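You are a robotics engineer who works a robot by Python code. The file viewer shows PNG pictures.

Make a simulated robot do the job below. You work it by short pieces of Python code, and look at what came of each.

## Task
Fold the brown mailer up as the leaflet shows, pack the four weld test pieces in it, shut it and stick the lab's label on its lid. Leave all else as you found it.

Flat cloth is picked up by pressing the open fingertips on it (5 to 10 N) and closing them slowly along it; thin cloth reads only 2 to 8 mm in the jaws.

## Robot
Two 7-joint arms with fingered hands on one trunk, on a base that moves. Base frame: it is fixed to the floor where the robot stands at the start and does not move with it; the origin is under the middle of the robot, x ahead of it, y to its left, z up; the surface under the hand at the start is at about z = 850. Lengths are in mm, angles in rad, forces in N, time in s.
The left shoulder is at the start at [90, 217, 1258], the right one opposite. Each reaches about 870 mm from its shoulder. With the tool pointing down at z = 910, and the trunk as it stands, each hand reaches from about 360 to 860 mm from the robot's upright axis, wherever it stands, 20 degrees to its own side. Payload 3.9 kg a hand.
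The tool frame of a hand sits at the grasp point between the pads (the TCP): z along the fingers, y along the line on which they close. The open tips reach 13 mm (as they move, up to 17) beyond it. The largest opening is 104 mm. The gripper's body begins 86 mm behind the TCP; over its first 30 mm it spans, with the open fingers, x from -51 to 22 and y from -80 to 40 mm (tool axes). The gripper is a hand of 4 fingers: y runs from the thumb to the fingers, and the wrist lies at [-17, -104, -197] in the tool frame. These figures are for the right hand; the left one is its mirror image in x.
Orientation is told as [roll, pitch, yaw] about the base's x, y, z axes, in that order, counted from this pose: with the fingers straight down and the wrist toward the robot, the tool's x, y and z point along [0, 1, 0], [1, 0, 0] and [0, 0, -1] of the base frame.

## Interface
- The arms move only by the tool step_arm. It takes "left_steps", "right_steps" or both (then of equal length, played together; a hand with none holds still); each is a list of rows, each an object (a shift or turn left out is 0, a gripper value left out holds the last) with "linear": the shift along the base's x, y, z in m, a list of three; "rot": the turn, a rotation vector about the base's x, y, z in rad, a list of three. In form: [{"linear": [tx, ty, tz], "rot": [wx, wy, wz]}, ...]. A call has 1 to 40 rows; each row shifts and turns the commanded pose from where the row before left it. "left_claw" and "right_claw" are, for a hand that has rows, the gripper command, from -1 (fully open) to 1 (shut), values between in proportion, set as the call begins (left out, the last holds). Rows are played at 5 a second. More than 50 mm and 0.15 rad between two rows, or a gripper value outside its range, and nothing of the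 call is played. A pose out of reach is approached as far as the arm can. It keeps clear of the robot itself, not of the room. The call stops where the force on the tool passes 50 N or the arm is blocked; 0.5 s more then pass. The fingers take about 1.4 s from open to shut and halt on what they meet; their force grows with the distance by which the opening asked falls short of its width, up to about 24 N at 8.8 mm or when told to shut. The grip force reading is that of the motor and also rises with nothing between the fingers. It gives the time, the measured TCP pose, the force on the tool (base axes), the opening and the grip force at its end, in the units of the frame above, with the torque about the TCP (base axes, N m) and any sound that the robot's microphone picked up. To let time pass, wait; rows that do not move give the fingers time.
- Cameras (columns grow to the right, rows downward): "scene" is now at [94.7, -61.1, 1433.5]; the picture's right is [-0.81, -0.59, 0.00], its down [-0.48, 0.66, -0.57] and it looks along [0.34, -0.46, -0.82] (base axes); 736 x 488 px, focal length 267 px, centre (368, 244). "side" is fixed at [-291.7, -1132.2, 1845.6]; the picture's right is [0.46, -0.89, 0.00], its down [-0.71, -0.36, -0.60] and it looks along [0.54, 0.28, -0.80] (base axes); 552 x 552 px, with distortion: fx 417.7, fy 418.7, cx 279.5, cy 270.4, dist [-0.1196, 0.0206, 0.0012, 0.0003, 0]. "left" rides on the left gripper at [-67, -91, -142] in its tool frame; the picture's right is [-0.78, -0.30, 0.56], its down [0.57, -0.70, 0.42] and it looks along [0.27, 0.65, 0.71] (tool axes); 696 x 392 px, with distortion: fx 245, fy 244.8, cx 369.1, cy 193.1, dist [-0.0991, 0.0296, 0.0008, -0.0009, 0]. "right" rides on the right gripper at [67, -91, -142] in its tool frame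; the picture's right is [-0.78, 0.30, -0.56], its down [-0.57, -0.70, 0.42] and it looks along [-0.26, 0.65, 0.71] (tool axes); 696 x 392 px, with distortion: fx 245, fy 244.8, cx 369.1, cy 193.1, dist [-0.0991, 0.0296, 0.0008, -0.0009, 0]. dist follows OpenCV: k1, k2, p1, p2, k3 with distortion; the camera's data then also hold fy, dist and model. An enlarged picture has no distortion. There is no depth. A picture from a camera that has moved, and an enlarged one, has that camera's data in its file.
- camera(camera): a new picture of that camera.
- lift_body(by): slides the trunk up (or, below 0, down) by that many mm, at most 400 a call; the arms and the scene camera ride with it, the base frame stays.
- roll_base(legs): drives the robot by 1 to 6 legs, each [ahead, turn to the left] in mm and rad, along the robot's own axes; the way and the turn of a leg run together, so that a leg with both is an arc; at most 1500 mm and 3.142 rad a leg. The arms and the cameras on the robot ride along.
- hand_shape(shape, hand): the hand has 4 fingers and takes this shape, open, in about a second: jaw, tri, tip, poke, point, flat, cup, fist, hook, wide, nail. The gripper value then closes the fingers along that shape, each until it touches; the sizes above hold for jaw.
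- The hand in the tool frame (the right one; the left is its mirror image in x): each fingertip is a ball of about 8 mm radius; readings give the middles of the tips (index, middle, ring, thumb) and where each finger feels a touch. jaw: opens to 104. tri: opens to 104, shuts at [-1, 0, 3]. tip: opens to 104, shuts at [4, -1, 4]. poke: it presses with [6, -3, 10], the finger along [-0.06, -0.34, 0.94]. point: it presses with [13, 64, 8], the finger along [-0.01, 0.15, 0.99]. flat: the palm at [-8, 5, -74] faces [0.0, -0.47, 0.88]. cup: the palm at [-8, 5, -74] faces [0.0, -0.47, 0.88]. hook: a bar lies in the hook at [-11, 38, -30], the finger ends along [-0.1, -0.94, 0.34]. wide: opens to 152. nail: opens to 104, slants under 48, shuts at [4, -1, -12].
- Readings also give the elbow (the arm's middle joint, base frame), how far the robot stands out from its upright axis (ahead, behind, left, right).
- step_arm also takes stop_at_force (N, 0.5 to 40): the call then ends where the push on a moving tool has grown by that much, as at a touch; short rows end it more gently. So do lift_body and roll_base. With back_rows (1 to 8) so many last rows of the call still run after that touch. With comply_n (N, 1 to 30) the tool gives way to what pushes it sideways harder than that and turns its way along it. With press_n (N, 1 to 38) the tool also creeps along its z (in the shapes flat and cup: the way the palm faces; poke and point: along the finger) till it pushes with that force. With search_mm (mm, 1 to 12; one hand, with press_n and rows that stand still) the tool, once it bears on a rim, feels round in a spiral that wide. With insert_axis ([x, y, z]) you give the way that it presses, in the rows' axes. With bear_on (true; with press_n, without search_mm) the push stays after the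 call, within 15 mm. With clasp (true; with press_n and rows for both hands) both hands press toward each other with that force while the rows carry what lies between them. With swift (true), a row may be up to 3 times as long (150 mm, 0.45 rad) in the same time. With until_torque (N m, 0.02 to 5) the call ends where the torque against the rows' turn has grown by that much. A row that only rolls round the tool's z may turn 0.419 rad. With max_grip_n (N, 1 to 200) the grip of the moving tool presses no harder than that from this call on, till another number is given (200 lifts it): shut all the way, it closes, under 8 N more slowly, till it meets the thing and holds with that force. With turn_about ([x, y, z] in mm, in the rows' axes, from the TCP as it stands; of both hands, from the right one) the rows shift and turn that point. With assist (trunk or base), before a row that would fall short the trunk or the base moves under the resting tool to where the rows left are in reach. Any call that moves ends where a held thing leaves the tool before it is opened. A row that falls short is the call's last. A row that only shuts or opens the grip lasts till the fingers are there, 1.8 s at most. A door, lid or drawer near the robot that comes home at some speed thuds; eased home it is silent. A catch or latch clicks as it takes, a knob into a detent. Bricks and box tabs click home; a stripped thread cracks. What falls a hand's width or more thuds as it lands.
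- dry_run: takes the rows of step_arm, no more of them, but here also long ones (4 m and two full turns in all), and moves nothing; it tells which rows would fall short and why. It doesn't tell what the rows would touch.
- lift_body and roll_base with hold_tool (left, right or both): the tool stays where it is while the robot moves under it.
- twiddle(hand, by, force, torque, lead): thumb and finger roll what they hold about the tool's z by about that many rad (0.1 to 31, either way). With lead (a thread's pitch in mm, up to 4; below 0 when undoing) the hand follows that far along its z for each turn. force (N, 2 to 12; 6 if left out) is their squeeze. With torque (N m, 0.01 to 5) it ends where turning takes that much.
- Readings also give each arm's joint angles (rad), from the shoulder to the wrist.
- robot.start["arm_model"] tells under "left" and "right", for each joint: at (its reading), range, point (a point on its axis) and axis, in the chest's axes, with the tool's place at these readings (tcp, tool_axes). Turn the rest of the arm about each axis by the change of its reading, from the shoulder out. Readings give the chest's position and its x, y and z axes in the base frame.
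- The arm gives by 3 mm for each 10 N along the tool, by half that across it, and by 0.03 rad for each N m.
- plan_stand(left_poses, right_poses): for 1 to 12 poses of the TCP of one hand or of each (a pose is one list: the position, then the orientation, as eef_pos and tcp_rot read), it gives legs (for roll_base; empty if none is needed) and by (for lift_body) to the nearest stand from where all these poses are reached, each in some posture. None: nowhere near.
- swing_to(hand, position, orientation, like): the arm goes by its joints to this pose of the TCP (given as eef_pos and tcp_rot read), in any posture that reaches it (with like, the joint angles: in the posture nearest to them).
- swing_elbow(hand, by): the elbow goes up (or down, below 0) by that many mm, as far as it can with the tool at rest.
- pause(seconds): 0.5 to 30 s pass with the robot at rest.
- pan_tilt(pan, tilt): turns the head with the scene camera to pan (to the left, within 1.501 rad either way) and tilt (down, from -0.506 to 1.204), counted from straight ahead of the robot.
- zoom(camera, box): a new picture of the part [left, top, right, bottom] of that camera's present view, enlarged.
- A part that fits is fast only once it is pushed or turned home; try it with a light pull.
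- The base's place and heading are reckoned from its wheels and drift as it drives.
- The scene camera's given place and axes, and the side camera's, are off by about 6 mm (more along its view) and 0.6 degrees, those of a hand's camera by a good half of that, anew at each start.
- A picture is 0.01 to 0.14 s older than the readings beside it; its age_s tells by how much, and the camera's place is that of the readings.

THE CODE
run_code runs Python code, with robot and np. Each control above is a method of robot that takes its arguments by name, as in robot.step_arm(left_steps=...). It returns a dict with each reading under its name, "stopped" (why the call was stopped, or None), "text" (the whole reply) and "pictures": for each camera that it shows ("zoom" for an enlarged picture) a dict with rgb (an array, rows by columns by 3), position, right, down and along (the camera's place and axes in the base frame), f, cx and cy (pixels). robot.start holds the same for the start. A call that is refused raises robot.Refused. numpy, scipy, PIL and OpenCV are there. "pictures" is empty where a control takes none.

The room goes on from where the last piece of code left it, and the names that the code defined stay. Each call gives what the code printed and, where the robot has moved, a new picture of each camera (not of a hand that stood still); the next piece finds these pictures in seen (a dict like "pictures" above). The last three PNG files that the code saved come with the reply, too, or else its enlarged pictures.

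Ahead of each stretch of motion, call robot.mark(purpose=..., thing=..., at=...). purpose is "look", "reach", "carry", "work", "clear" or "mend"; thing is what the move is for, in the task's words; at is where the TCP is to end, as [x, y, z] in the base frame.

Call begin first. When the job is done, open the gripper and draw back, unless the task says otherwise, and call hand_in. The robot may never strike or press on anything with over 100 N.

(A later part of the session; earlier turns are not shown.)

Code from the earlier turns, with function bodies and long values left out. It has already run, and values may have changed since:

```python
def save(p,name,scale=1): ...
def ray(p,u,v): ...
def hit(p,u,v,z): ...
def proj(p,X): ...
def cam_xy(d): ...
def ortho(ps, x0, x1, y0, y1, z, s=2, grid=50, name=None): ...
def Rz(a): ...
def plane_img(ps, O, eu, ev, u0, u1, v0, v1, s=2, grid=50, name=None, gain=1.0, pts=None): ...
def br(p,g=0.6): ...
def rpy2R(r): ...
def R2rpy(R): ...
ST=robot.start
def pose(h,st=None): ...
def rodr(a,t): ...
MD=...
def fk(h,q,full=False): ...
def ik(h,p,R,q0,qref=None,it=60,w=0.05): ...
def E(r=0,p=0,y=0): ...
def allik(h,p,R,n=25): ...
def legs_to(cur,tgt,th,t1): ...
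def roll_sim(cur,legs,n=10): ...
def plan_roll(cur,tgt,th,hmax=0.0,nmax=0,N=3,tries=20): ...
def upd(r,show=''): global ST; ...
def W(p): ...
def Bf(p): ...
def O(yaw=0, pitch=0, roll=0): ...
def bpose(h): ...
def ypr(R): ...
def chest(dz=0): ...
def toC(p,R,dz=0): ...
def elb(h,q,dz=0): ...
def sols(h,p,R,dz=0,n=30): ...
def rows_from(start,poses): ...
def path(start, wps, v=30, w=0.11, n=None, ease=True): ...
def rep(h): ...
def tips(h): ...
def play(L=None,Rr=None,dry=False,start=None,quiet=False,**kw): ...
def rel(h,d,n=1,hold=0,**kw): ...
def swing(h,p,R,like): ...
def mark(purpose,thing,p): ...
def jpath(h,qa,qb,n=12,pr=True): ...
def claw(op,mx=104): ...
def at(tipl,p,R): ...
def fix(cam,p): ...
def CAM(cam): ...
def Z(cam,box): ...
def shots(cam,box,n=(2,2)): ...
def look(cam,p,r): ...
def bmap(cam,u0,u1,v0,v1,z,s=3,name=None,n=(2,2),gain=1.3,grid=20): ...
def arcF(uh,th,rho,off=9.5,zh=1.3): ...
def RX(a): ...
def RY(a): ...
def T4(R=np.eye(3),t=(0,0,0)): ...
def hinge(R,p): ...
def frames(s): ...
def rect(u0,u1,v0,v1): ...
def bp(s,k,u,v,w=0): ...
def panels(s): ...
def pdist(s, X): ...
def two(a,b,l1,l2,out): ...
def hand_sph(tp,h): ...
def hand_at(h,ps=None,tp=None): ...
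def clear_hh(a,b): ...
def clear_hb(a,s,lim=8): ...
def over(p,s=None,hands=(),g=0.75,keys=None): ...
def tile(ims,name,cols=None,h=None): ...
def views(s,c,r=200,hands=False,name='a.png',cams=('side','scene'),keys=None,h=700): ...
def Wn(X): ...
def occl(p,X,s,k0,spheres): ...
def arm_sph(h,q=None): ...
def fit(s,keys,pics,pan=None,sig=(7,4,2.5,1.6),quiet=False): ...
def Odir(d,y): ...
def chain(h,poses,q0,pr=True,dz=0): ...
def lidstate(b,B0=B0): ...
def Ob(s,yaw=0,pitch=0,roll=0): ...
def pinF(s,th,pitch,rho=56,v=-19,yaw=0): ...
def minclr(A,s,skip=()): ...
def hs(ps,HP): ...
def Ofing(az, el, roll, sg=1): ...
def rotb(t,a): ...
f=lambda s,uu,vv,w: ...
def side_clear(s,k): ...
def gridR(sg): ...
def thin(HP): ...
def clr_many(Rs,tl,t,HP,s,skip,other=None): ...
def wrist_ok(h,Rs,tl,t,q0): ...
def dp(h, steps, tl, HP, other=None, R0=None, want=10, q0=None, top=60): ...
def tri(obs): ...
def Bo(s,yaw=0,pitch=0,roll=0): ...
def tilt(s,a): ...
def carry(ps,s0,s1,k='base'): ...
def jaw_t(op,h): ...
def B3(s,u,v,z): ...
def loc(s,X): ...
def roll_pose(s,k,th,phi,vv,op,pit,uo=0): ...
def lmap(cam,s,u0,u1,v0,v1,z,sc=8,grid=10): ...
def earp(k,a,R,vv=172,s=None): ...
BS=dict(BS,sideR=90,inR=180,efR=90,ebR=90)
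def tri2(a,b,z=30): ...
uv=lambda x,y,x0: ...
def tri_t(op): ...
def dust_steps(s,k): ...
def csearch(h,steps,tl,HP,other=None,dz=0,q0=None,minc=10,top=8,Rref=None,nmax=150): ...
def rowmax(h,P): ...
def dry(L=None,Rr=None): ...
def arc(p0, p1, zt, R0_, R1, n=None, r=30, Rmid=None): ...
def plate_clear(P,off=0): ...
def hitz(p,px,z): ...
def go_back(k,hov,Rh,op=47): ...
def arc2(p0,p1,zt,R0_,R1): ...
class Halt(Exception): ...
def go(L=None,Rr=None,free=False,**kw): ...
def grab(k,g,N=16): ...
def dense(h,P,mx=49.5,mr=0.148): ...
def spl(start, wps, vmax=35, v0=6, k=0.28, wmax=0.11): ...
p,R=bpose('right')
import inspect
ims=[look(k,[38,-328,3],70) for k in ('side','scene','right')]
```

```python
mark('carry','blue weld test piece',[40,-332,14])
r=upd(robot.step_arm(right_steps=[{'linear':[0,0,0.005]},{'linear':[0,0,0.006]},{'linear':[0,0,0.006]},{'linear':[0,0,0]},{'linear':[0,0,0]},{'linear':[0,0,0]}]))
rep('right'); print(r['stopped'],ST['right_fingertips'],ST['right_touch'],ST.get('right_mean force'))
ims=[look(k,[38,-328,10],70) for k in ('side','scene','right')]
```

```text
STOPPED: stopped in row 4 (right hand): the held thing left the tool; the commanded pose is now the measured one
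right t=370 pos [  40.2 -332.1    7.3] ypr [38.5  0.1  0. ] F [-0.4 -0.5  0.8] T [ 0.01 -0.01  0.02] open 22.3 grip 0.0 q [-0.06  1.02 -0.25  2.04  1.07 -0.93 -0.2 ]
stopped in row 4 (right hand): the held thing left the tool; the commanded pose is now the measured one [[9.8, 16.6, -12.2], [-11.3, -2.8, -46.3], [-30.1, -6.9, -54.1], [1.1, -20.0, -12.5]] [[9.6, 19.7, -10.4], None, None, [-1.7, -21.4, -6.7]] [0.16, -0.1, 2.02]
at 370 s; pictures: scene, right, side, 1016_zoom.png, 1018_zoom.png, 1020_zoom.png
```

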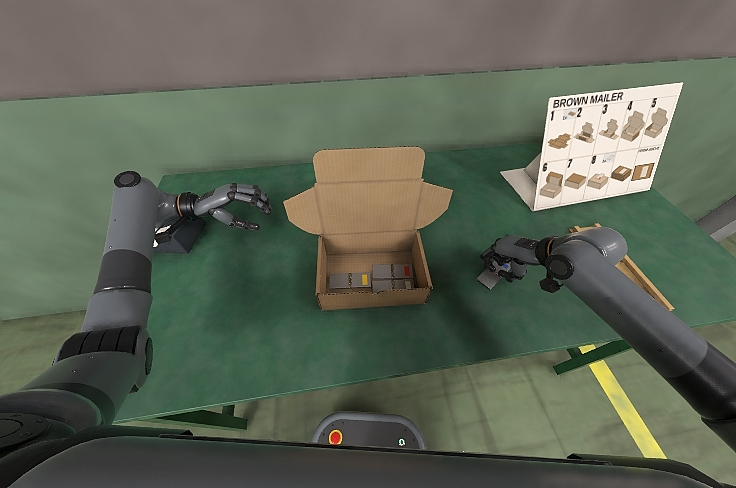

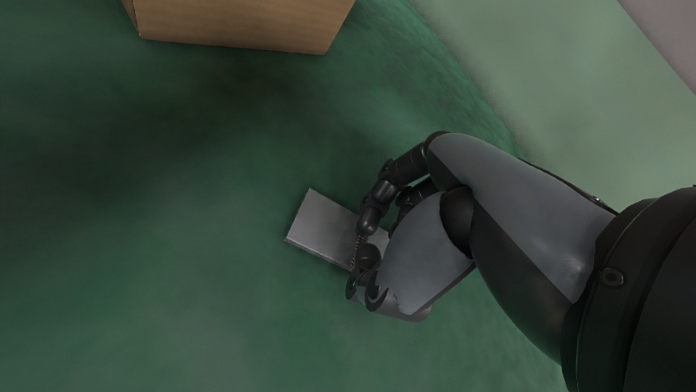

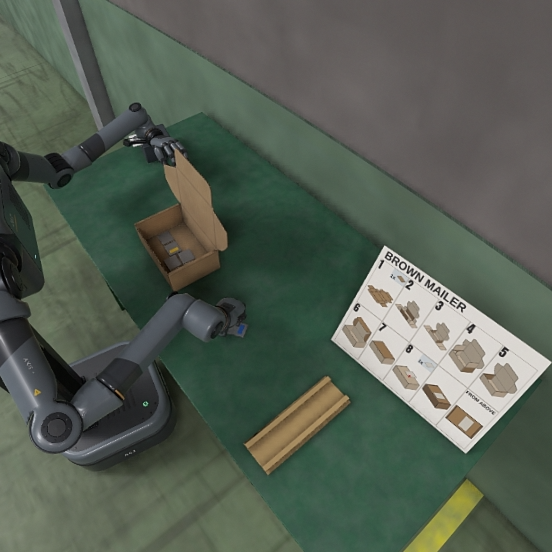

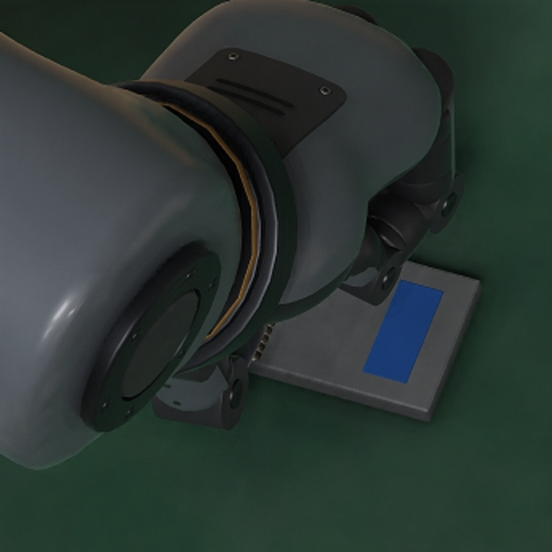

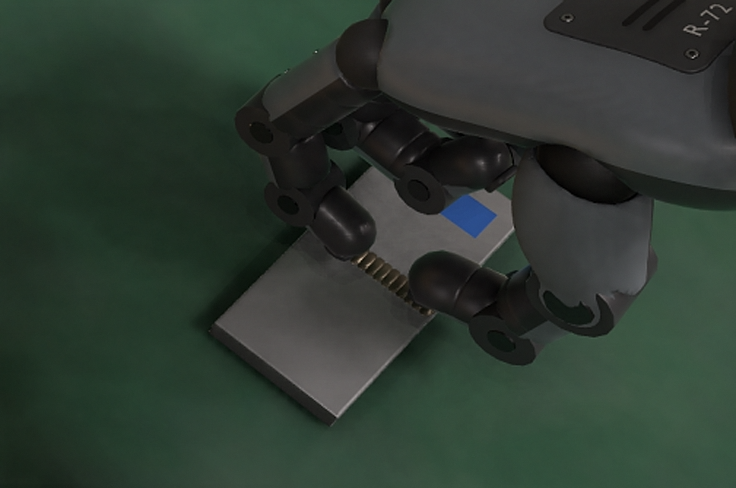

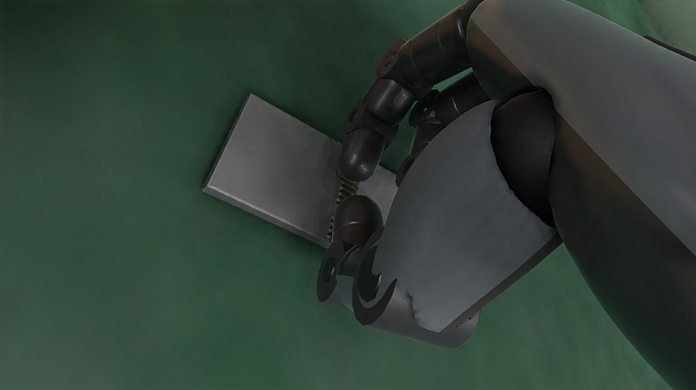

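```python
a=bmap('scene',-260,120,-500,-200,0,s=3,name='a.png')
b=bmap('side',-260,120,-500,-200,0,s=3,name='b.png')
c=bmap('right',-30,110,-400,-260,5.4,s=6,name='c.png',grid=10)
```

```text
at 370 s; pictures: a.png, b.png, c.png
```

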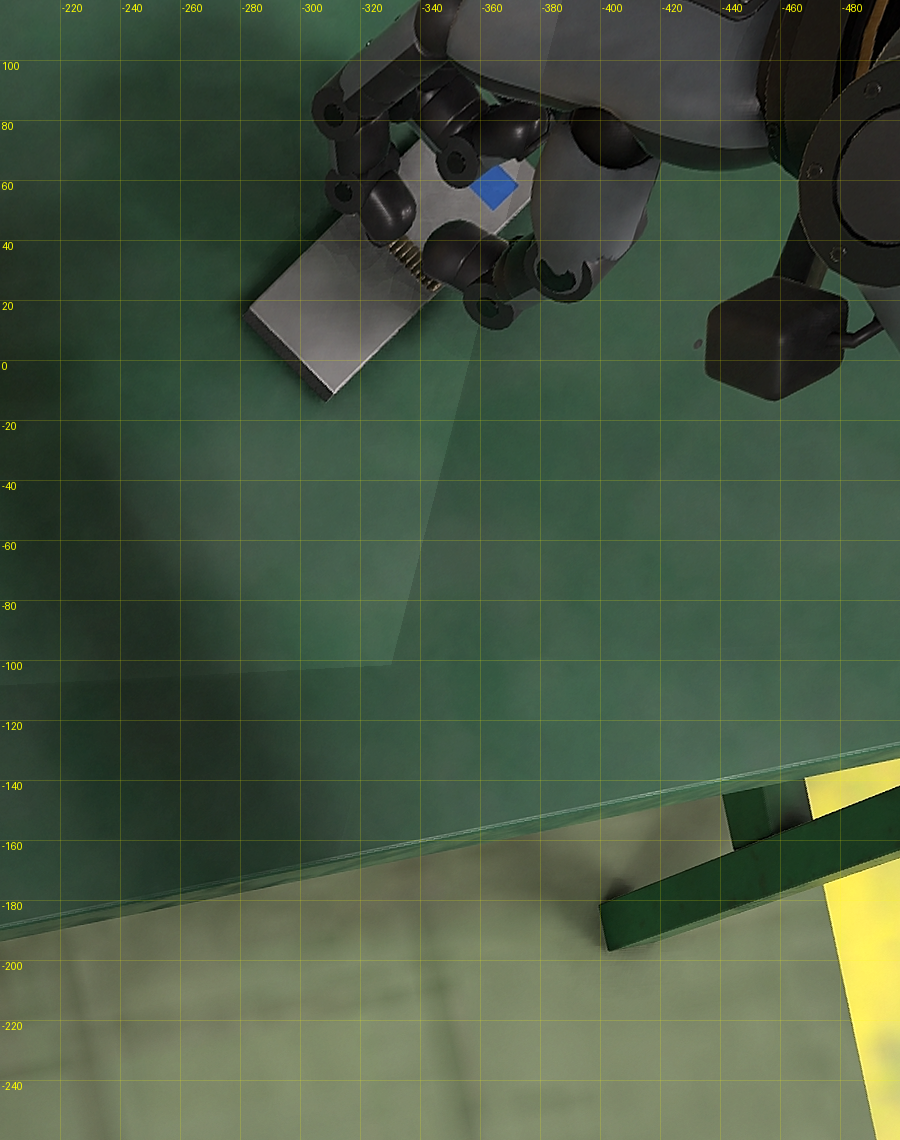

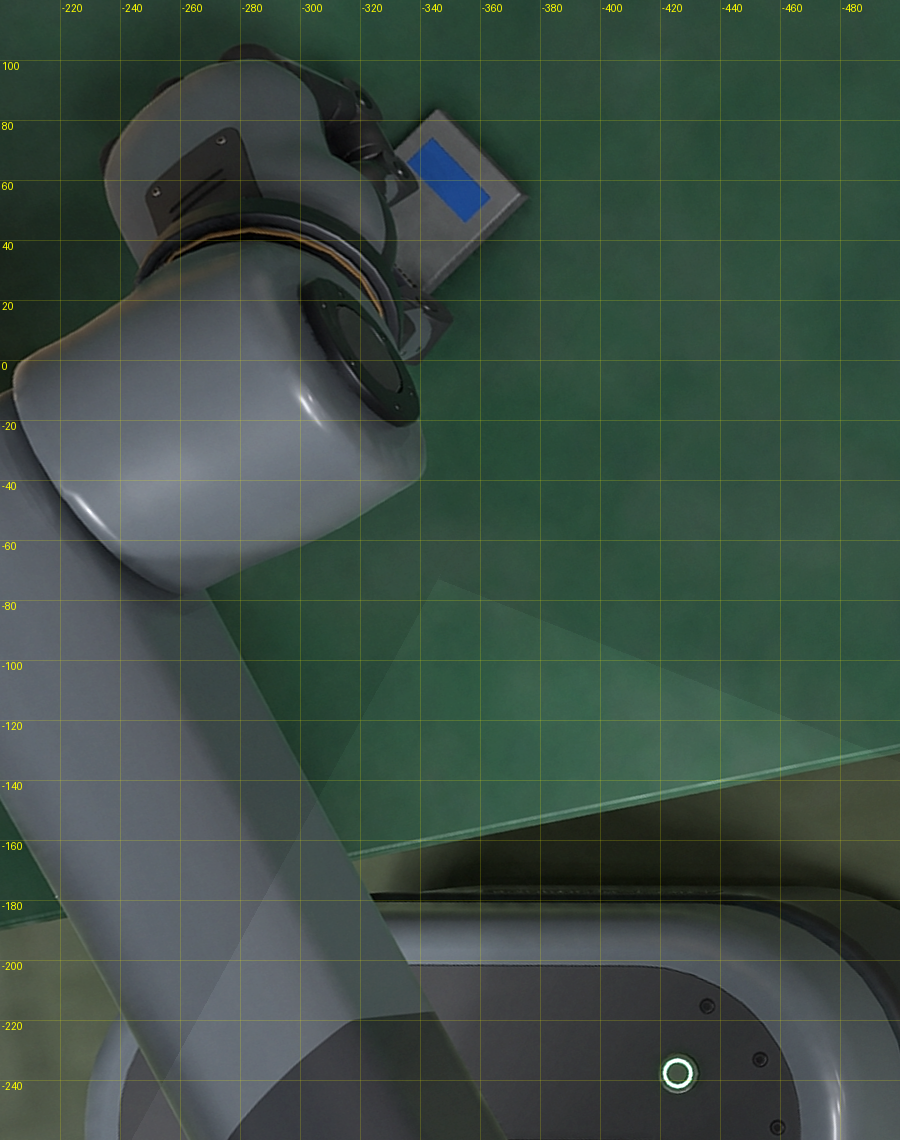

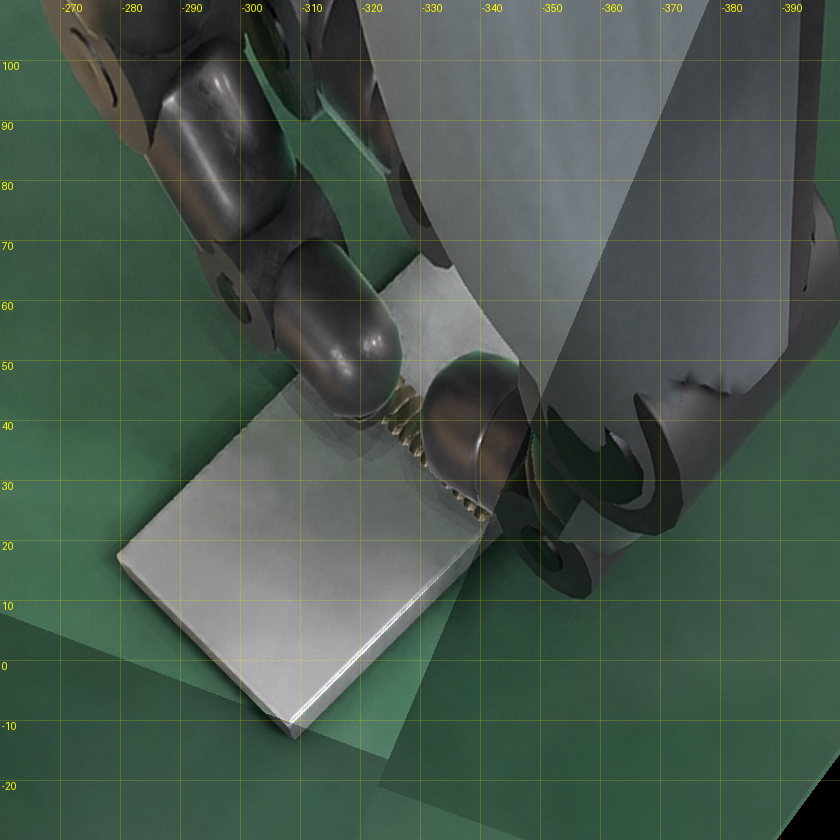

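```python
TN=np.array([0.9803,0.1977,0]); TT=np.array([-0.1977,0.9803,0]); TE0=np.array([-228.8,0,0])
def tdist(P): return (np.asarray(P)-TE0)@TN   # >0 inside the table
def tab_clr(A):
    d=tdist(A[0]); z=A[0][:,2]; c=np.where((d>0)&(z<0),np.maximum(-d,z),np.hypot(np.minimum(d,0),np.maximum(z,0)))-A[1]; i=c.argmin(); return round(float(c[i]),1),str(A[2][i])
print(MD['right']['rng'])
print(tri_t(30),tri_t(5))
q0=np.array(ST['right_joint angles'])
HP30=hand_sph(tri_t(30),'right'); HP5=hand_sph(tri_t(5),'right')
res=[]
for tv in (-260,-330,-400,-460):
  for psi in (45,56,70,85,101):
    for dl in (0,-20,-45):
      for e in (0,15,30):
        ax=np.array([-np.sin(np.radians(psi)),np.cos(np.radians(psi)),0]); ay=np.array([np.cos(np.radians(psi)),np.sin(np.radians(psi)),0])
        C=np.array([-228.8-0.2017*tv,tv,2.7])+12*TN
        pin=C+34*ax-4*ay
        R=O(psi+dl,-90+e,0); ps=at([-1,0,3],pin,R)
        q,ep,er=ik('right',*toC(*ps),q0,qref=q0,it=50)
        mg=np.minimum(q-MD['right']['rng'][:,0],MD['right']['rng'][:,1]-q).min()
        if ep<2 and er<0.02:
            el,wr=elb('right',q)
            res.append((tv,psi,dl,e,round(mg,2),round(float(tdist(pin))),tab_clr(hs(ps,HP30)),tab_clr(hs(ps,HP5)),q.round(2).tolist(),el.round().tolist(),wr.round().tolist()))
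for r_ in res:
    if r_[2]==0 and r_[4]>0.1: print(*r_)
print(len(res))
```

```text
[[-1.15192  2.96706]
 [-0.40143  2.56563]
 [-2.56563  2.56563]
 [ 0.03491  2.51327]
 [-2.86234  2.86234]
 [-2.00713  2.00713]
 [-3.00197  3.00197]]
[[  8.44230769  22.71153846   3.71153846]
 [-11.          23.           4.        ]
 [-29.7         -7.5        -53.        ]
 [  0.         -23.71153846   2.42307692]] [[  7.24038462  10.45192308   3.95192308]
 [-11.          10.5          4.        ]
 [-29.7         -7.5        -53.        ]
 [  0.         -11.45192308   2.90384615]]
-260 45 0 0 0.14 -10 (3.2, 'thtip') (2.8, 'thtip') [-0.59, -0.14, 0.52, 1.59, 2.38, -1.87, -1.97] [-523.0, -221.0, 132.0] [-321.0, -389.0, -102.0]
-260 45 0 15 0.31 -10 (8.3, 'thtip') (4.7, 'midtip') [-0.75, -0.09, 0.44, 1.85, 2.26, -1.64, -1.94] [-562.0, -225.0, 155.0] [-336.0, -403.0, -47.0]
-260 45 0 30 0.26 -10 (13.0, 'thtip') (3.3, 'midtip') [-0.89, -0.01, 0.35, 2.09, 2.11, -1.4, -1.85] [-597.0, -238.0, 183.0] [-339.0, -407.0, 12.0]
-260 56 0 15 0.27 -15 (12.2, 'thtip') (5.6, 'midtip') [-0.66, 0.03, 0.43, 1.78, 2.27, -1.74, -1.86] [-548.0, -265.0, 144.0] [-305.0, -433.0, -47.0]
-260 56 0 30 0.36 -15 (14.1, 'midtip') (3.8, 'midtip') [-0.79, 0.12, 0.36, 2.02, 2.13, -1.51, -1.79] [-581.0, -280.0, 169.0] [-308.0, -437.0, 12.0]
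-260 70 0 15 0.14 -19 (10.5, 'ring') (7.3, 'midtip') [-0.54, 0.17, 0.4, 1.68, 2.29, -1.86, -1.77] [-519.0, -309.0, 133.0] [-258.0, -462.0, -47.0]
-260 70 0 30 0.34 -19 (14.5, 'midtip') (5.5, 'midtip') [-0.66, 0.26, 0.35, 1.92, 2.16, -1.66, -1.73] [-550.0, -329.0, 156.0] [-260.0, -467.0, 12.0]
-260 85 0 30 0.18 -22 (13.8, 'ring') (7.4, 'midtip') [-0.51, 0.4, 0.3, 1.79, 2.18, -1.83, -1.69] [-507.0, -370.0, 148.0] [-203.0, -484.0, 12.0]
-330 45 0 15 0.29 -10 (8.3, 'thtip') (4.7, 'midtip') [-0.6, -0.01, 0.61, 1.72, 2.3, -1.72, -1.83] [-534.0, -259.0, 135.0] [-322.0, -473.0, -47.0]
-330 45 0 30 0.42 -10 (13.0, 'thtip') (3.3, 'midtip') [-0.74, 0.05, 0.54, 1.96, 2.15, -1.5, -1.76] [-568.0, -268.0, 158.0] [-325.0, -477.0, 12.0]
-330 56 0 15 0.18 -15 (12.2, 'thtip') (5.6, 'midtip') [-0.52, 0.11, 0.59, 1.62, 2.31, -1.83, -1.77] [-515.0, -298.0, 129.0] [-291.0, -503.0, -47.0]
-330 56 0 30 0.37 -15 (14.1, 'midtip') (3.8, 'midtip') [-0.65, 0.18, 0.53, 1.86, 2.17, -1.63, -1.72] [-549.0, -309.0, 150.0] [-294.0, -507.0, 12.0]
-330 70 0 30 0.21 -19 (14.5, 'midtip') (5.5, 'midtip') [-0.53, 0.32, 0.5, 1.73, 2.2, -1.8, -1.68] [-516.0, -354.0, 145.0] [-246.0, -537.0, 12.0]
-400 45 0 15 0.21 -10 (8.3, 'thtip') (4.7, 'midtip') [-0.45, 0.1, 0.76, 1.53, 2.32, -1.8, -1.76] [-499.0, -301.0, 122.0] [-307.0, -543.0, -47.0]
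-400 45 0 30 0.41 -10 (13.0, 'thtip') (3.3, 'midtip') [-0.58, 0.15, 0.69, 1.78, 2.18, -1.6, -1.69] [-534.0, -307.0, 141.0] [-311.0, -547.0, 12.0]
-400 56 0 30 0.26 -15 (14.1, 'midtip') (3.8, 'midtip') [-0.5, 0.27, 0.67, 1.65, 2.2, -1.75, -1.67] [-511.0, -345.0, 139.0] [-279.0, -577.0, 12.0]
-460 45 0 15 0.13 -10 (8.3, 'thtip') (4.7, 'midtip') [-0.32, 0.23, 0.87, 1.32, 2.31, -1.88, -1.72] [-463.0, -343.0, 120.0] [-295.0, -603.0, -47.0]
-460 45 0 30 0.32 -10 (13.0, 'thtip') (3.3, 'midtip') [-0.45, 0.26, 0.79, 1.58, 2.19, -1.69, -1.66] [-500.0, -345.0, 134.0] [-299.0, -607.0, 12.0]
-460 56 0 30 0.15 -15 (14.1, 'midtip') (3.8, 'midtip') [-0.37, 0.39, 0.75, 1.43, 2.2, -1.85, -1.66] [-473.0, -381.0, 139.0] [-267.0, -637.0, 12.0]
148
at 370 s; pictures: none, as the robot has not moved
```

```python
p,R=bpose('right')
Rg=O(37.5,0,0); g0=at([5.2,-0.8,0],[36.8,-328.6,0],Rg)[0]
mark('mend','blue weld test piece',[g0[0],g0[1],-3])
go(None,[(p+[0,0,1],R),(np.r_[g0[:2],8],Rg),(np.r_[g0[:2],5],Rg),(np.r_[g0[:2],1],Rg)],right_claw=claw(51))
print(ST['right_fingertips'])
p,R=bpose('right')
r=play(None,[(p,R)]*2,press_n=3); print(r['stopped'],ST['right_fingertips'],ST['right_touch'])
```

```text
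right t=371 pos [  41.  -331.5    2.1] ypr [37.4  0.1  0.1] F [ 0.7 -0.6  0. ] T [ 0.02  0.03 -0.01] open 51.3 grip 0.0 q [-0.07  1.01 -0.26  2.04  1.04 -0.92 -0.18]
[[9.8, 32.1, -10.8], [-11.3, -2.8, -46.3], [-30.1, -6.9, -54.1], [0.2, -34.0, -10.7]]
right t=372 pos [  40.  -331.6   -1.2] ypr [37.4  0.1  0.1] F [-0.4 -0.3  0.6] T [ 0.01 -0.   -0.02] open 51.3 grip 0.0 q [-0.07  1.01 -0.26  2.03  1.04 -0.92 -0.19]
None [[9.8, 32.1, -10.8], [-11.3, -2.8, -46.3], [-30.1, -6.9, -54.1], [0.2, -34.0, -10.7]] [[9.6, 19.7, -10.4], None, None, [-1.7, -21.4, -6.7]]
at 372 s; pictures: scene, right, side
```

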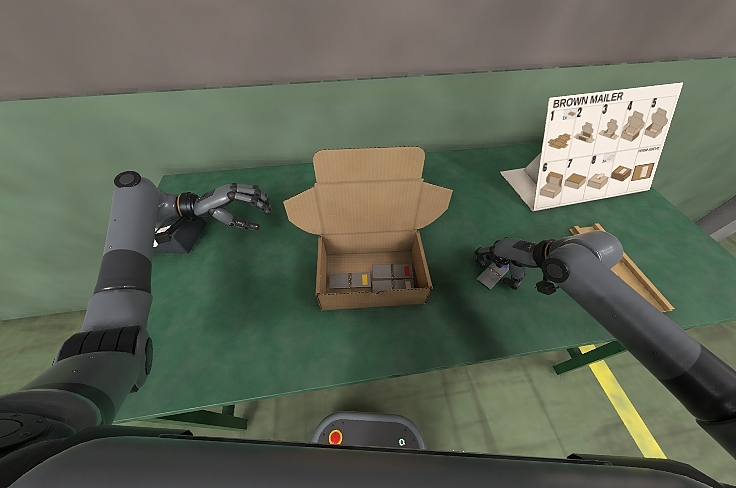

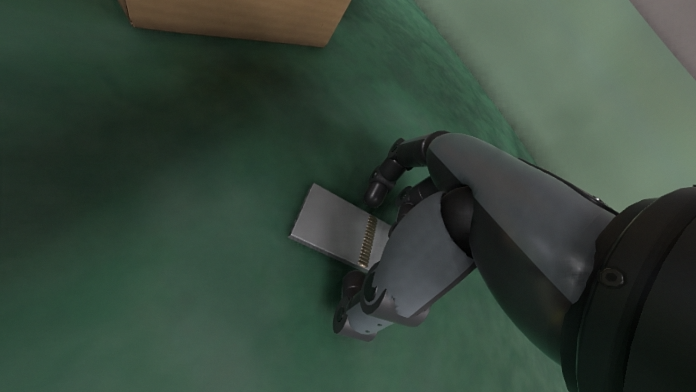

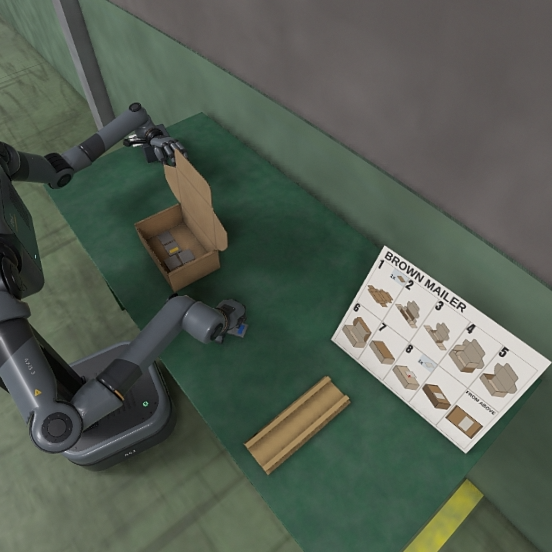

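```python
p,R=bpose('right')
r=play(None,[(p,R)]*6,press_n=2,right_claw=1,max_grip_n=5); print(r['stopped'],r['right_fingertips'],r.get('right_touch'))
p,R=bpose('right')
Ct=np.array([-228.8-0.2017*-310,-310,0])+15*TN+[2.3,0,0]
Re=O(52.5,0,0); pe=at([5.2,-0.8,0],Ct,Re)[0]; pe[2]=p[2]
PS=spl((p,R),[(pe,Re)],vmax=18,v0=4,k=0.25); print(len(PS),pe)
dry(None,PS)
look('right',[36,-328,3],70)
```

```text
> right_touch: [[5.9, 18.5, -5.0], -, -, [-4.5, -21.1, -5.0]]
right t=375 pos [ 4.170e+01 -3.314e+02  2.000e-01] ypr [37.5  0.1  0. ] F [ 0.3 -0.4  2.8] T [ 0.05  0.02 -0.06] open 32.8 grip 4.7 q [-0.07  1.01 -0.26  2.03  1.04 -0.92 -0.18]
None [[8.8, 22.5, -12.4], [-11.5, -3.3, -54.5], [-29.8, -5.4, -62.0], [0.2, -26.8, -13.0]] [[5.9, 18.5, -5.0], None, None, [-4.5, -21.1, -5.0]]
17 [-1.44656053e+02 -3.09565377e+02  2.00000000e-01]
['every row is in reach']
at 375 s; pictures: scene, right, side, 1043_zoom.png
```

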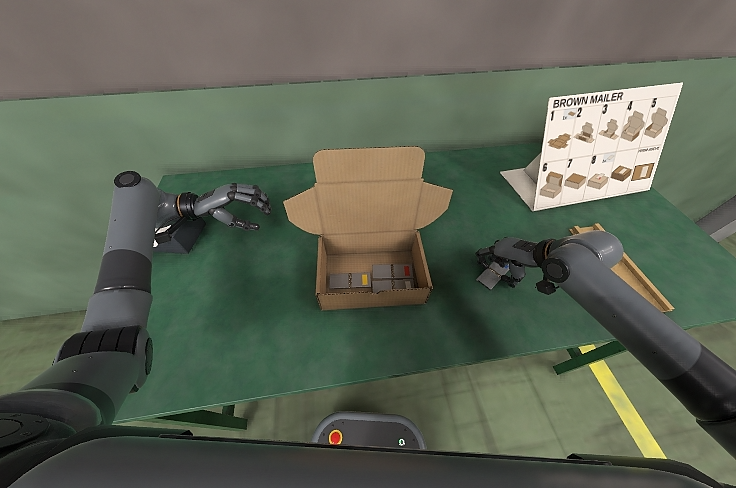

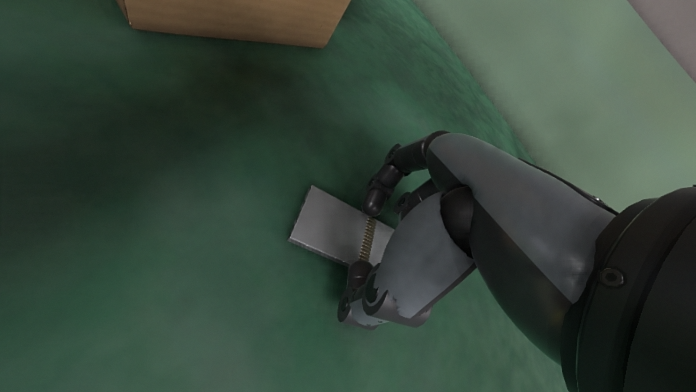

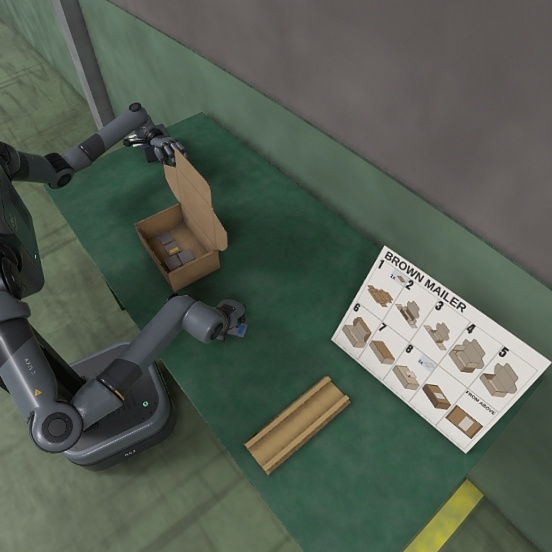

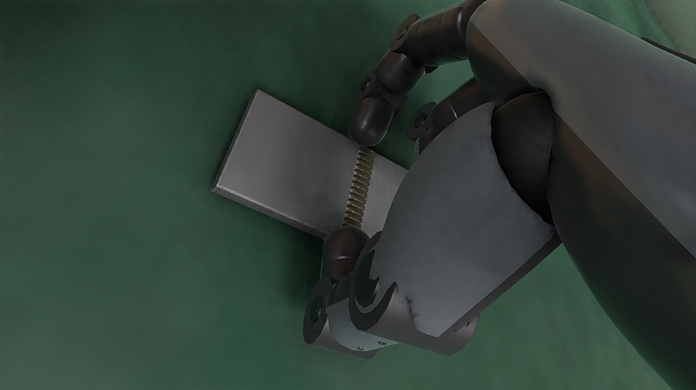

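```python
p,R=bpose('right')
r=play(None,[(p+[0,0,-1],R),(p+[0,0,-2.5],R),(p+[0,0,-4],R),(p+[0,0,-4],R),(p+[0,0,-4],R)],right_claw=claw(46)); print(r['stopped'],r['right_fingertips'],r.get('right_touch'))
p,R=bpose('right')
r=play(None,[(p,R)]*4,press_n=3); print(r['stopped'],r['right_fingertips'],r.get('right_touch'))
look('right',[36,-328,3],70)
```

```text
> right_touch: [[14.2, 26.9, -4.2], -, -, [5.5, -27.8, -4.3]]
right t=376 pos [  39.4 -330.5   -4.6] ypr [37.5  0.1 -0.1] F [1.8 0.6 3. ] T [-0.01  0.08 -0.02] open 48.1 grip 4.3 q [-0.06  1.   -0.27  2.02  1.03 -0.92 -0.19]
None [[9.9, 31.0, -11.6], [-10.6, -3.9, -46.7], [-29.8, -7.4, -53.6], [-0.1, -32.9, -13.1]] [[14.2, 26.9, -4.2], None, None, [5.5, -27.8, -4.3]]
  > right_touch: [[13.5, 22.7, -4.0], -, -, [6.5, -26.0, -5.6]]
right t=377 pos [  40.2 -331.9   -5. ] ypr [37.5  0.  -0.1] F [-0.8  0.5  3. ] T [ 0.05  0.02 -0.03] open 43.6 grip 0.6 q [-0.07  1.   -0.27  2.02  1.04 -0.91 -0.19]
None [[10.7, 27.4, -11.4], [-11.3, -3.9, -48.6], [-29.8, -7.4, -56.5], [0.7, -31.3, -12.9]] [[13.5, 22.7, -4.0], None, None, [6.5, -26.0, -5.6]]
at 377 s; pictures: scene, right, side, 1048_zoom.png
```

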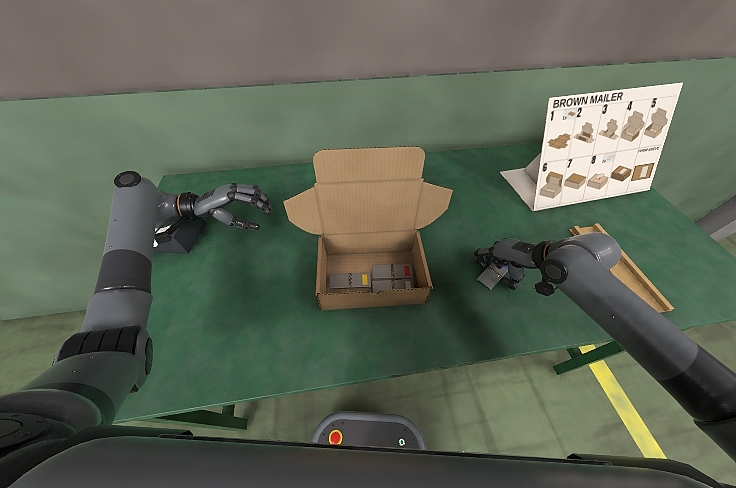

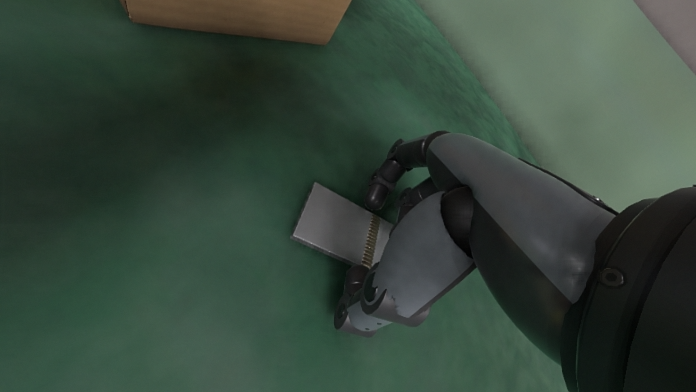

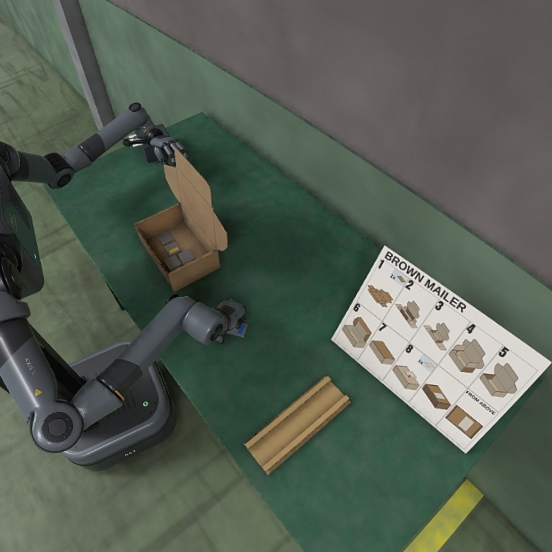

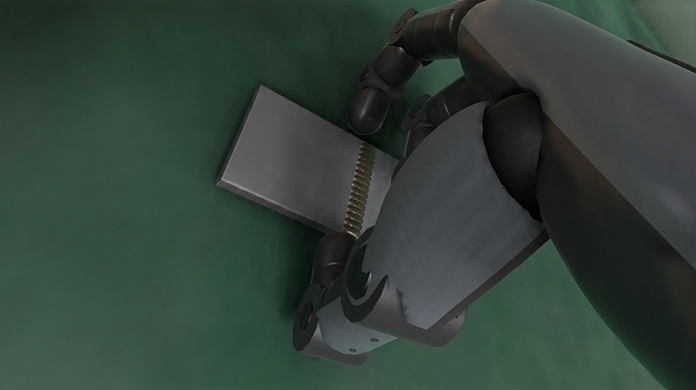

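```python
p,R=bpose('right')
r=play(None,[(p,R)]*4,right_claw=1,max_grip_n=5); print(r['stopped'],r['right_fingertips'],r.get('right_touch'))
tc=r.get('right_touch')
if r['right_opening']>34 and r['right_grip_force']>3:
    p,R=bpose('right')
    pe=at([5.2,-0.8,0],Ct+3*TN,Re)[0]; pe[2]=p[2]+0.8
    PS=spl((p,R),[(pe,Re)],vmax=18,v0=4,k=0.25)
    PS=[(np.r_[a[:2],pe[2]],b) for a,b in PS]
    mark('mend','blue weld test piece',pe)
    r=play(None,PS); print(r['stopped'],r['right_fingertips'],r.get('right_touch'))
    bmap('scene',-230,-70,-390,-230,0,s=5,name='a.png',grid=10); bmap('right',-230,-70,-390,-230,0,s=5,name='b.png',grid=10)
```

```text
> right_touch: [[10.0, 18.9, -9.2], -, -, [0.9, -20.2, -10.9]]
right t=378 pos [  40.2 -331.8   -5.1] ypr [37.5  0.  -0.1] F [-0.7 -0.8  2.6] T [-0.   -0.01  0.03] open 36.2 grip 4.8 q [-0.07  1.   -0.27  2.02  1.03 -0.91 -0.19]
None [[9.0, 23.9, -11.6], [-11.1, -3.5, -53.5], [-29.9, -6.5, -61.5], [1.3, -27.1, -14.0]] [[10.0, 18.9, -9.2], None, None, [0.9, -20.2, -10.9]]
  > right_touch: [[8.5, 19.3, -9.5], -, -, [1.8, -19.6, -9.3]]
right t=382 pos [-142.4 -308.8   -4. ] ypr [52.1 -0.3 -0.2] F [1.8 0.  2.8] T [0.03 0.06 0.02] open 35.7 grip 5.3 q [-0.77  1.15  0.02  2.46  1.13 -0.74 -0.49]
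None [[8.5, 25.4, -12.3], [-10.6, -2.5, -54.8], [-30.5, -4.7, -63.0], [0.8, -26.3, -13.0]] [[8.5, 19.3, -9.5], None, None, [1.8, -19.6, -9.3]]
at 382 s; pictures: scene, right, side, a.png, b.png
```

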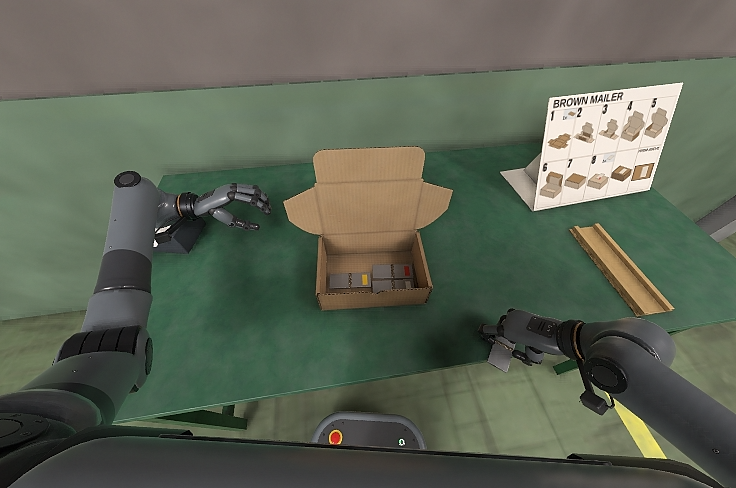

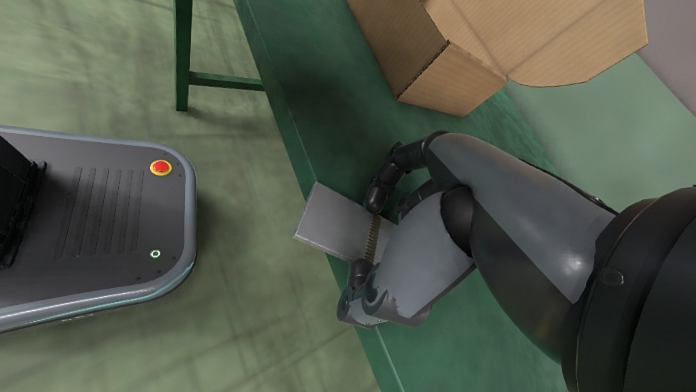

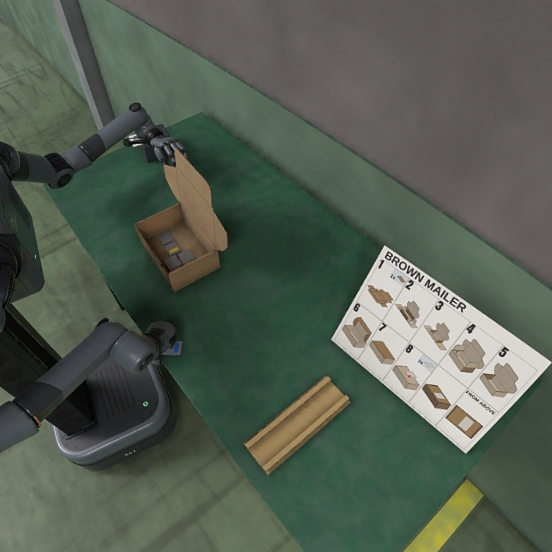

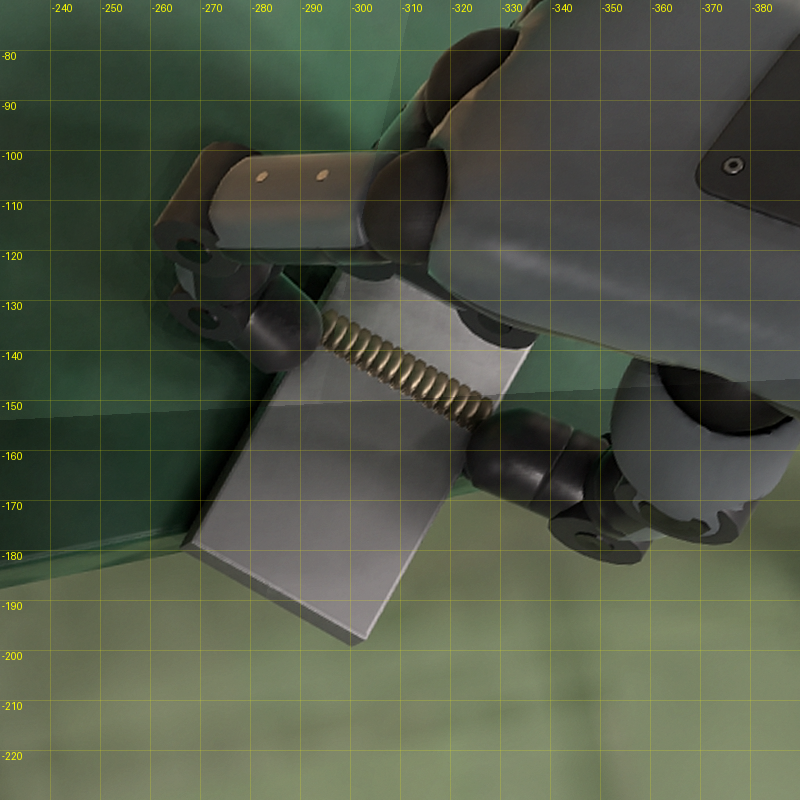

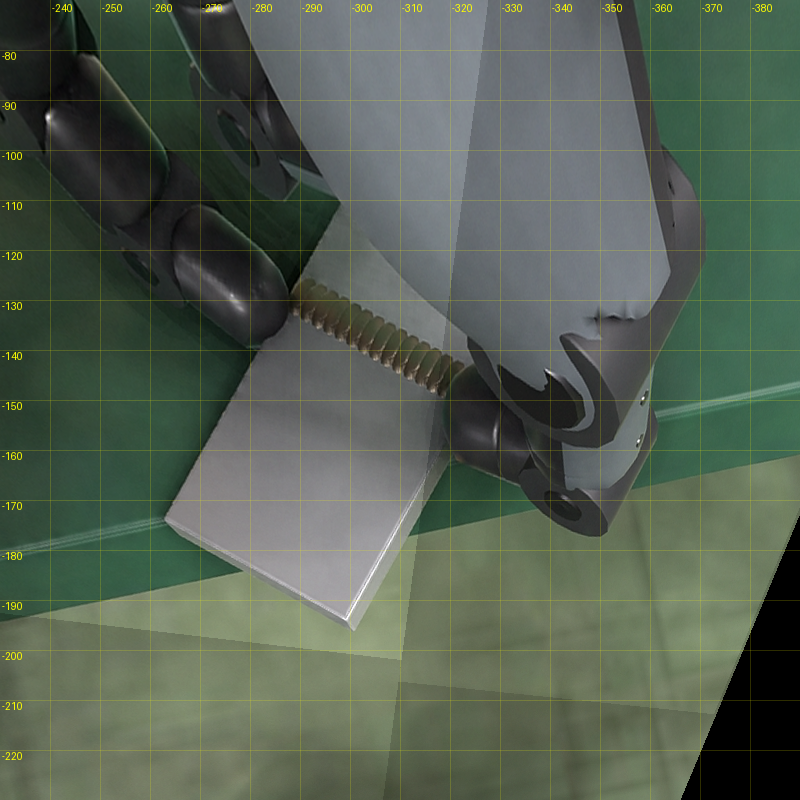

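```python
psi=60.6; ax=np.array([-np.sin(np.radians(psi)),np.cos(np.radians(psi)),0]); ay=np.array([np.cos(np.radians(psi)),np.sin(np.radians(psi)),0])
CP=np.array([-145.0,-307.8,2.7])-8*TN; print(CP,tdist(CP))
def pl_clr(A):
    d=A[0]-CP; l=np.c_[np.abs(d@ax)-50,np.abs(d@ay)-20,np.abs(d[:,2])-2.7]; c=np.linalg.norm(np.maximum(l,0),axis=1)+np.minimum(l.max(1),0)-A[1]; i=c.argmin(); return round(float(c[i]),1),str(A[2][i])
p,R=bpose('right'); p1=p-8*TN
OFF=np.array([1.5,0,0])
pin=CP+32*ax-4*ay+[0,0,1.5]; Rp=O(psi,-70,0); gp=at([-1,0,3],pin+OFF,Rp); pre=(gp[0]-52*ay+[0,0,2],Rp)
NT54=np.array([[9.8,33.6,-10.3],[-11.3,-2.8,-46.3],[-30.1,-6.9,-54.1],[0.2,-35.5,-10.2]]); HN54=hand_sph(NT54,'right')
A=[(p-4*TN,R),(p1,R)]
Bp=spl((p1,R),[(p1+[0,0,14]-2*ay,O(54,-8,0)),(p1+[0,0,22]-26*ay+10*ax,O(58,-42,0)),pre],vmax=30,v0=8,k=0.4,wmax=0.14)
for x in Bp: print(x[0].round(),tab_clr(hs(x,HN54)),pl_clr(hs(x,HN54)))
HP104=hand_sph(tri_t(104),'right'); HP36=hand_sph(tri_t(36),'right')
print('pre',tab_clr(hs(pre,HP104)),pl_clr(hs(pre,HP104)))
D=spl(pre,[gp],vmax=14,v0=4,k=0.3)
for x in D: print(x[0].round(),tab_clr(hs(x,HP104)),tab_clr(hs(x,HP36)),pl_clr(hs(x,HP36)))
print(tab_clr(hs(gp,HP5)),pl_clr(hs(gp,HP5)))
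dry(None,A+Bp+D)
```

```text
[-152.8424 -309.3816    2.7   ] 13.296492960000016
[-150. -311.    2.] (5.5, 'idxtip') (8.1, 'idxtip')
[-151. -312.    9.] (11.3, 'thtip') (11.6, 'thtip')
[-152. -313.   12.] (12.1, 'thtip') (13.8, 'thtip')
[-155. -317.   15.] (13.3, 'thtip') (17.2, 'thtip')
[-160. -320.   17.] (15.9, 'thtip') (21.6, 'thtip')
[-166. -325.   18.] (19.8, 'thtip') (26.5, 'thtip')
[-173. -329.   18.] (24.6, 'thtip') (31.4, 'thtip')
[-181. -333.   17.] (31.4, 'thtip') (35.9, 'idxtip')
[-191. -337.   14.] (34.4, 'ring') (36.7, 'idxtip')
[-199. -341.   11.] (37.4, 'ring') (39.0, 'idxtip')
[-205. -343.    9.] (40.8, 'ring') (41.6, 'idxtip')
[-209. -344.    7.] (43.6, 'ring') (43.8, 'idxtip')
pre (43.4, 'ring') (50.2, 'idxtip')
[-207. -341.    7.] (40.8, 'ring') (34.1, 'midtip') (24.6, 'midtip')
[-204. -336.    7.] (37.5, 'ring') (31.5, 'midtip') (21.2, 'midtip')
[-201. -330.    7.] (33.2, 'ring') (28.4, 'midtip') (17.7, 'idxtip')
[-196. -322.    6.] (27.6, 'ring') (24.9, 'midtip') (15.7, 'idxtip')
[-192. -314.    6.] (22.4, 'ring') (22.1, 'thtip') (14.2, 'thtip')
[-188. -307.    6.] (18.6, 'ring') (17.4, 'thtip') (12.4, 'thtip')
[-185. -303.    5.] (15.8, 'ring') (13.9, 'thtip') (12.5, 'thtip')
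[-183. -299.    5.] (13.9, 'ring') (11.2, 'thtip') (12.6, 'thtip')
(5.8, 'midtip') (-1.5, 'thtip')
['every row is in reach']
at 382 s; pictures: scene, side
```

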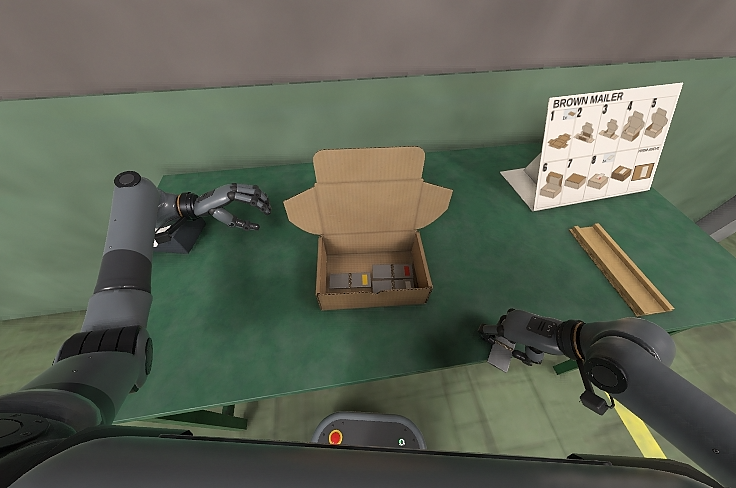

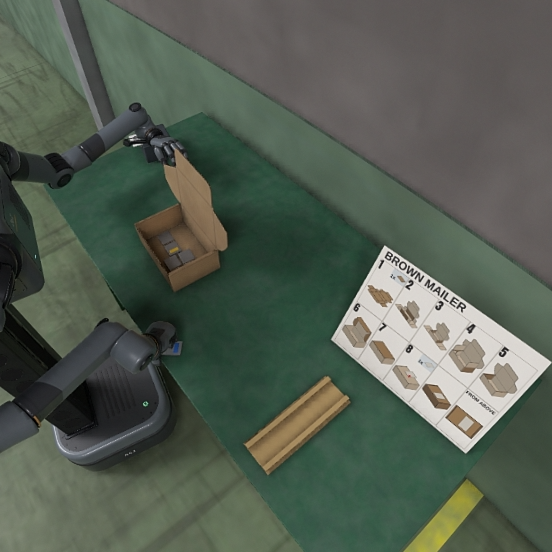

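```python
p,R=bpose('right'); p1=p-7.5*TN
mark('mend','blue weld test piece',p1)
go(None,[(p-2.5*TN,R),(p-5.5*TN,R),(p1,R)])
p1,R=bpose('right')
r=play(None,[(p1+[0,0,0.5],R),(p1+[0,0,1],R),(p1+[0,0,1.5],R)],right_claw=claw(55)); print(r['stopped'],r['right_fingertips'],r.get('right_touch'))
bmap('scene',-230,-70,-390,-230,0,s=5,name='a.png',grid=10,n=(1,1));
```

```text
> right_touch: [[9.0, 19.0, -10.3], -, -, [1.8, -19.3, -9.9]]
right t=383 pos [-148.2 -309.9   -4.5] ypr [52.1 -0.2 -0.2] F [ 1.4 -0.1  2.9] T [-0.04  0.04 -0.02] open 35.7 grip 4.9 q [-0.8   1.15  0.04  2.47  1.14 -0.73 -0.5 ]
  > right_touch: [[14.2, 33.2, 2.4], -, -, -]
right t=384 pos [-148.8 -309.4    1.5] ypr [52.4 -1.3 -0.1] F [-2.9 -3.7 15.2] T [ 0.48 -0.12  0.06] open 55.6 grip 0.0 q [-0.82  1.15  0.07  2.48  1.18 -0.72 -0.53]
None [[9.9, 35.3, -5.9], [-10.6, -3.1, -45.8], [-29.7, -7.1, -54.2], [0.7, -35.9, -8.7]] [[14.2, 33.2, 2.4], None, None, None]
at 385 s; pictures: scene, right, side, a.png
```

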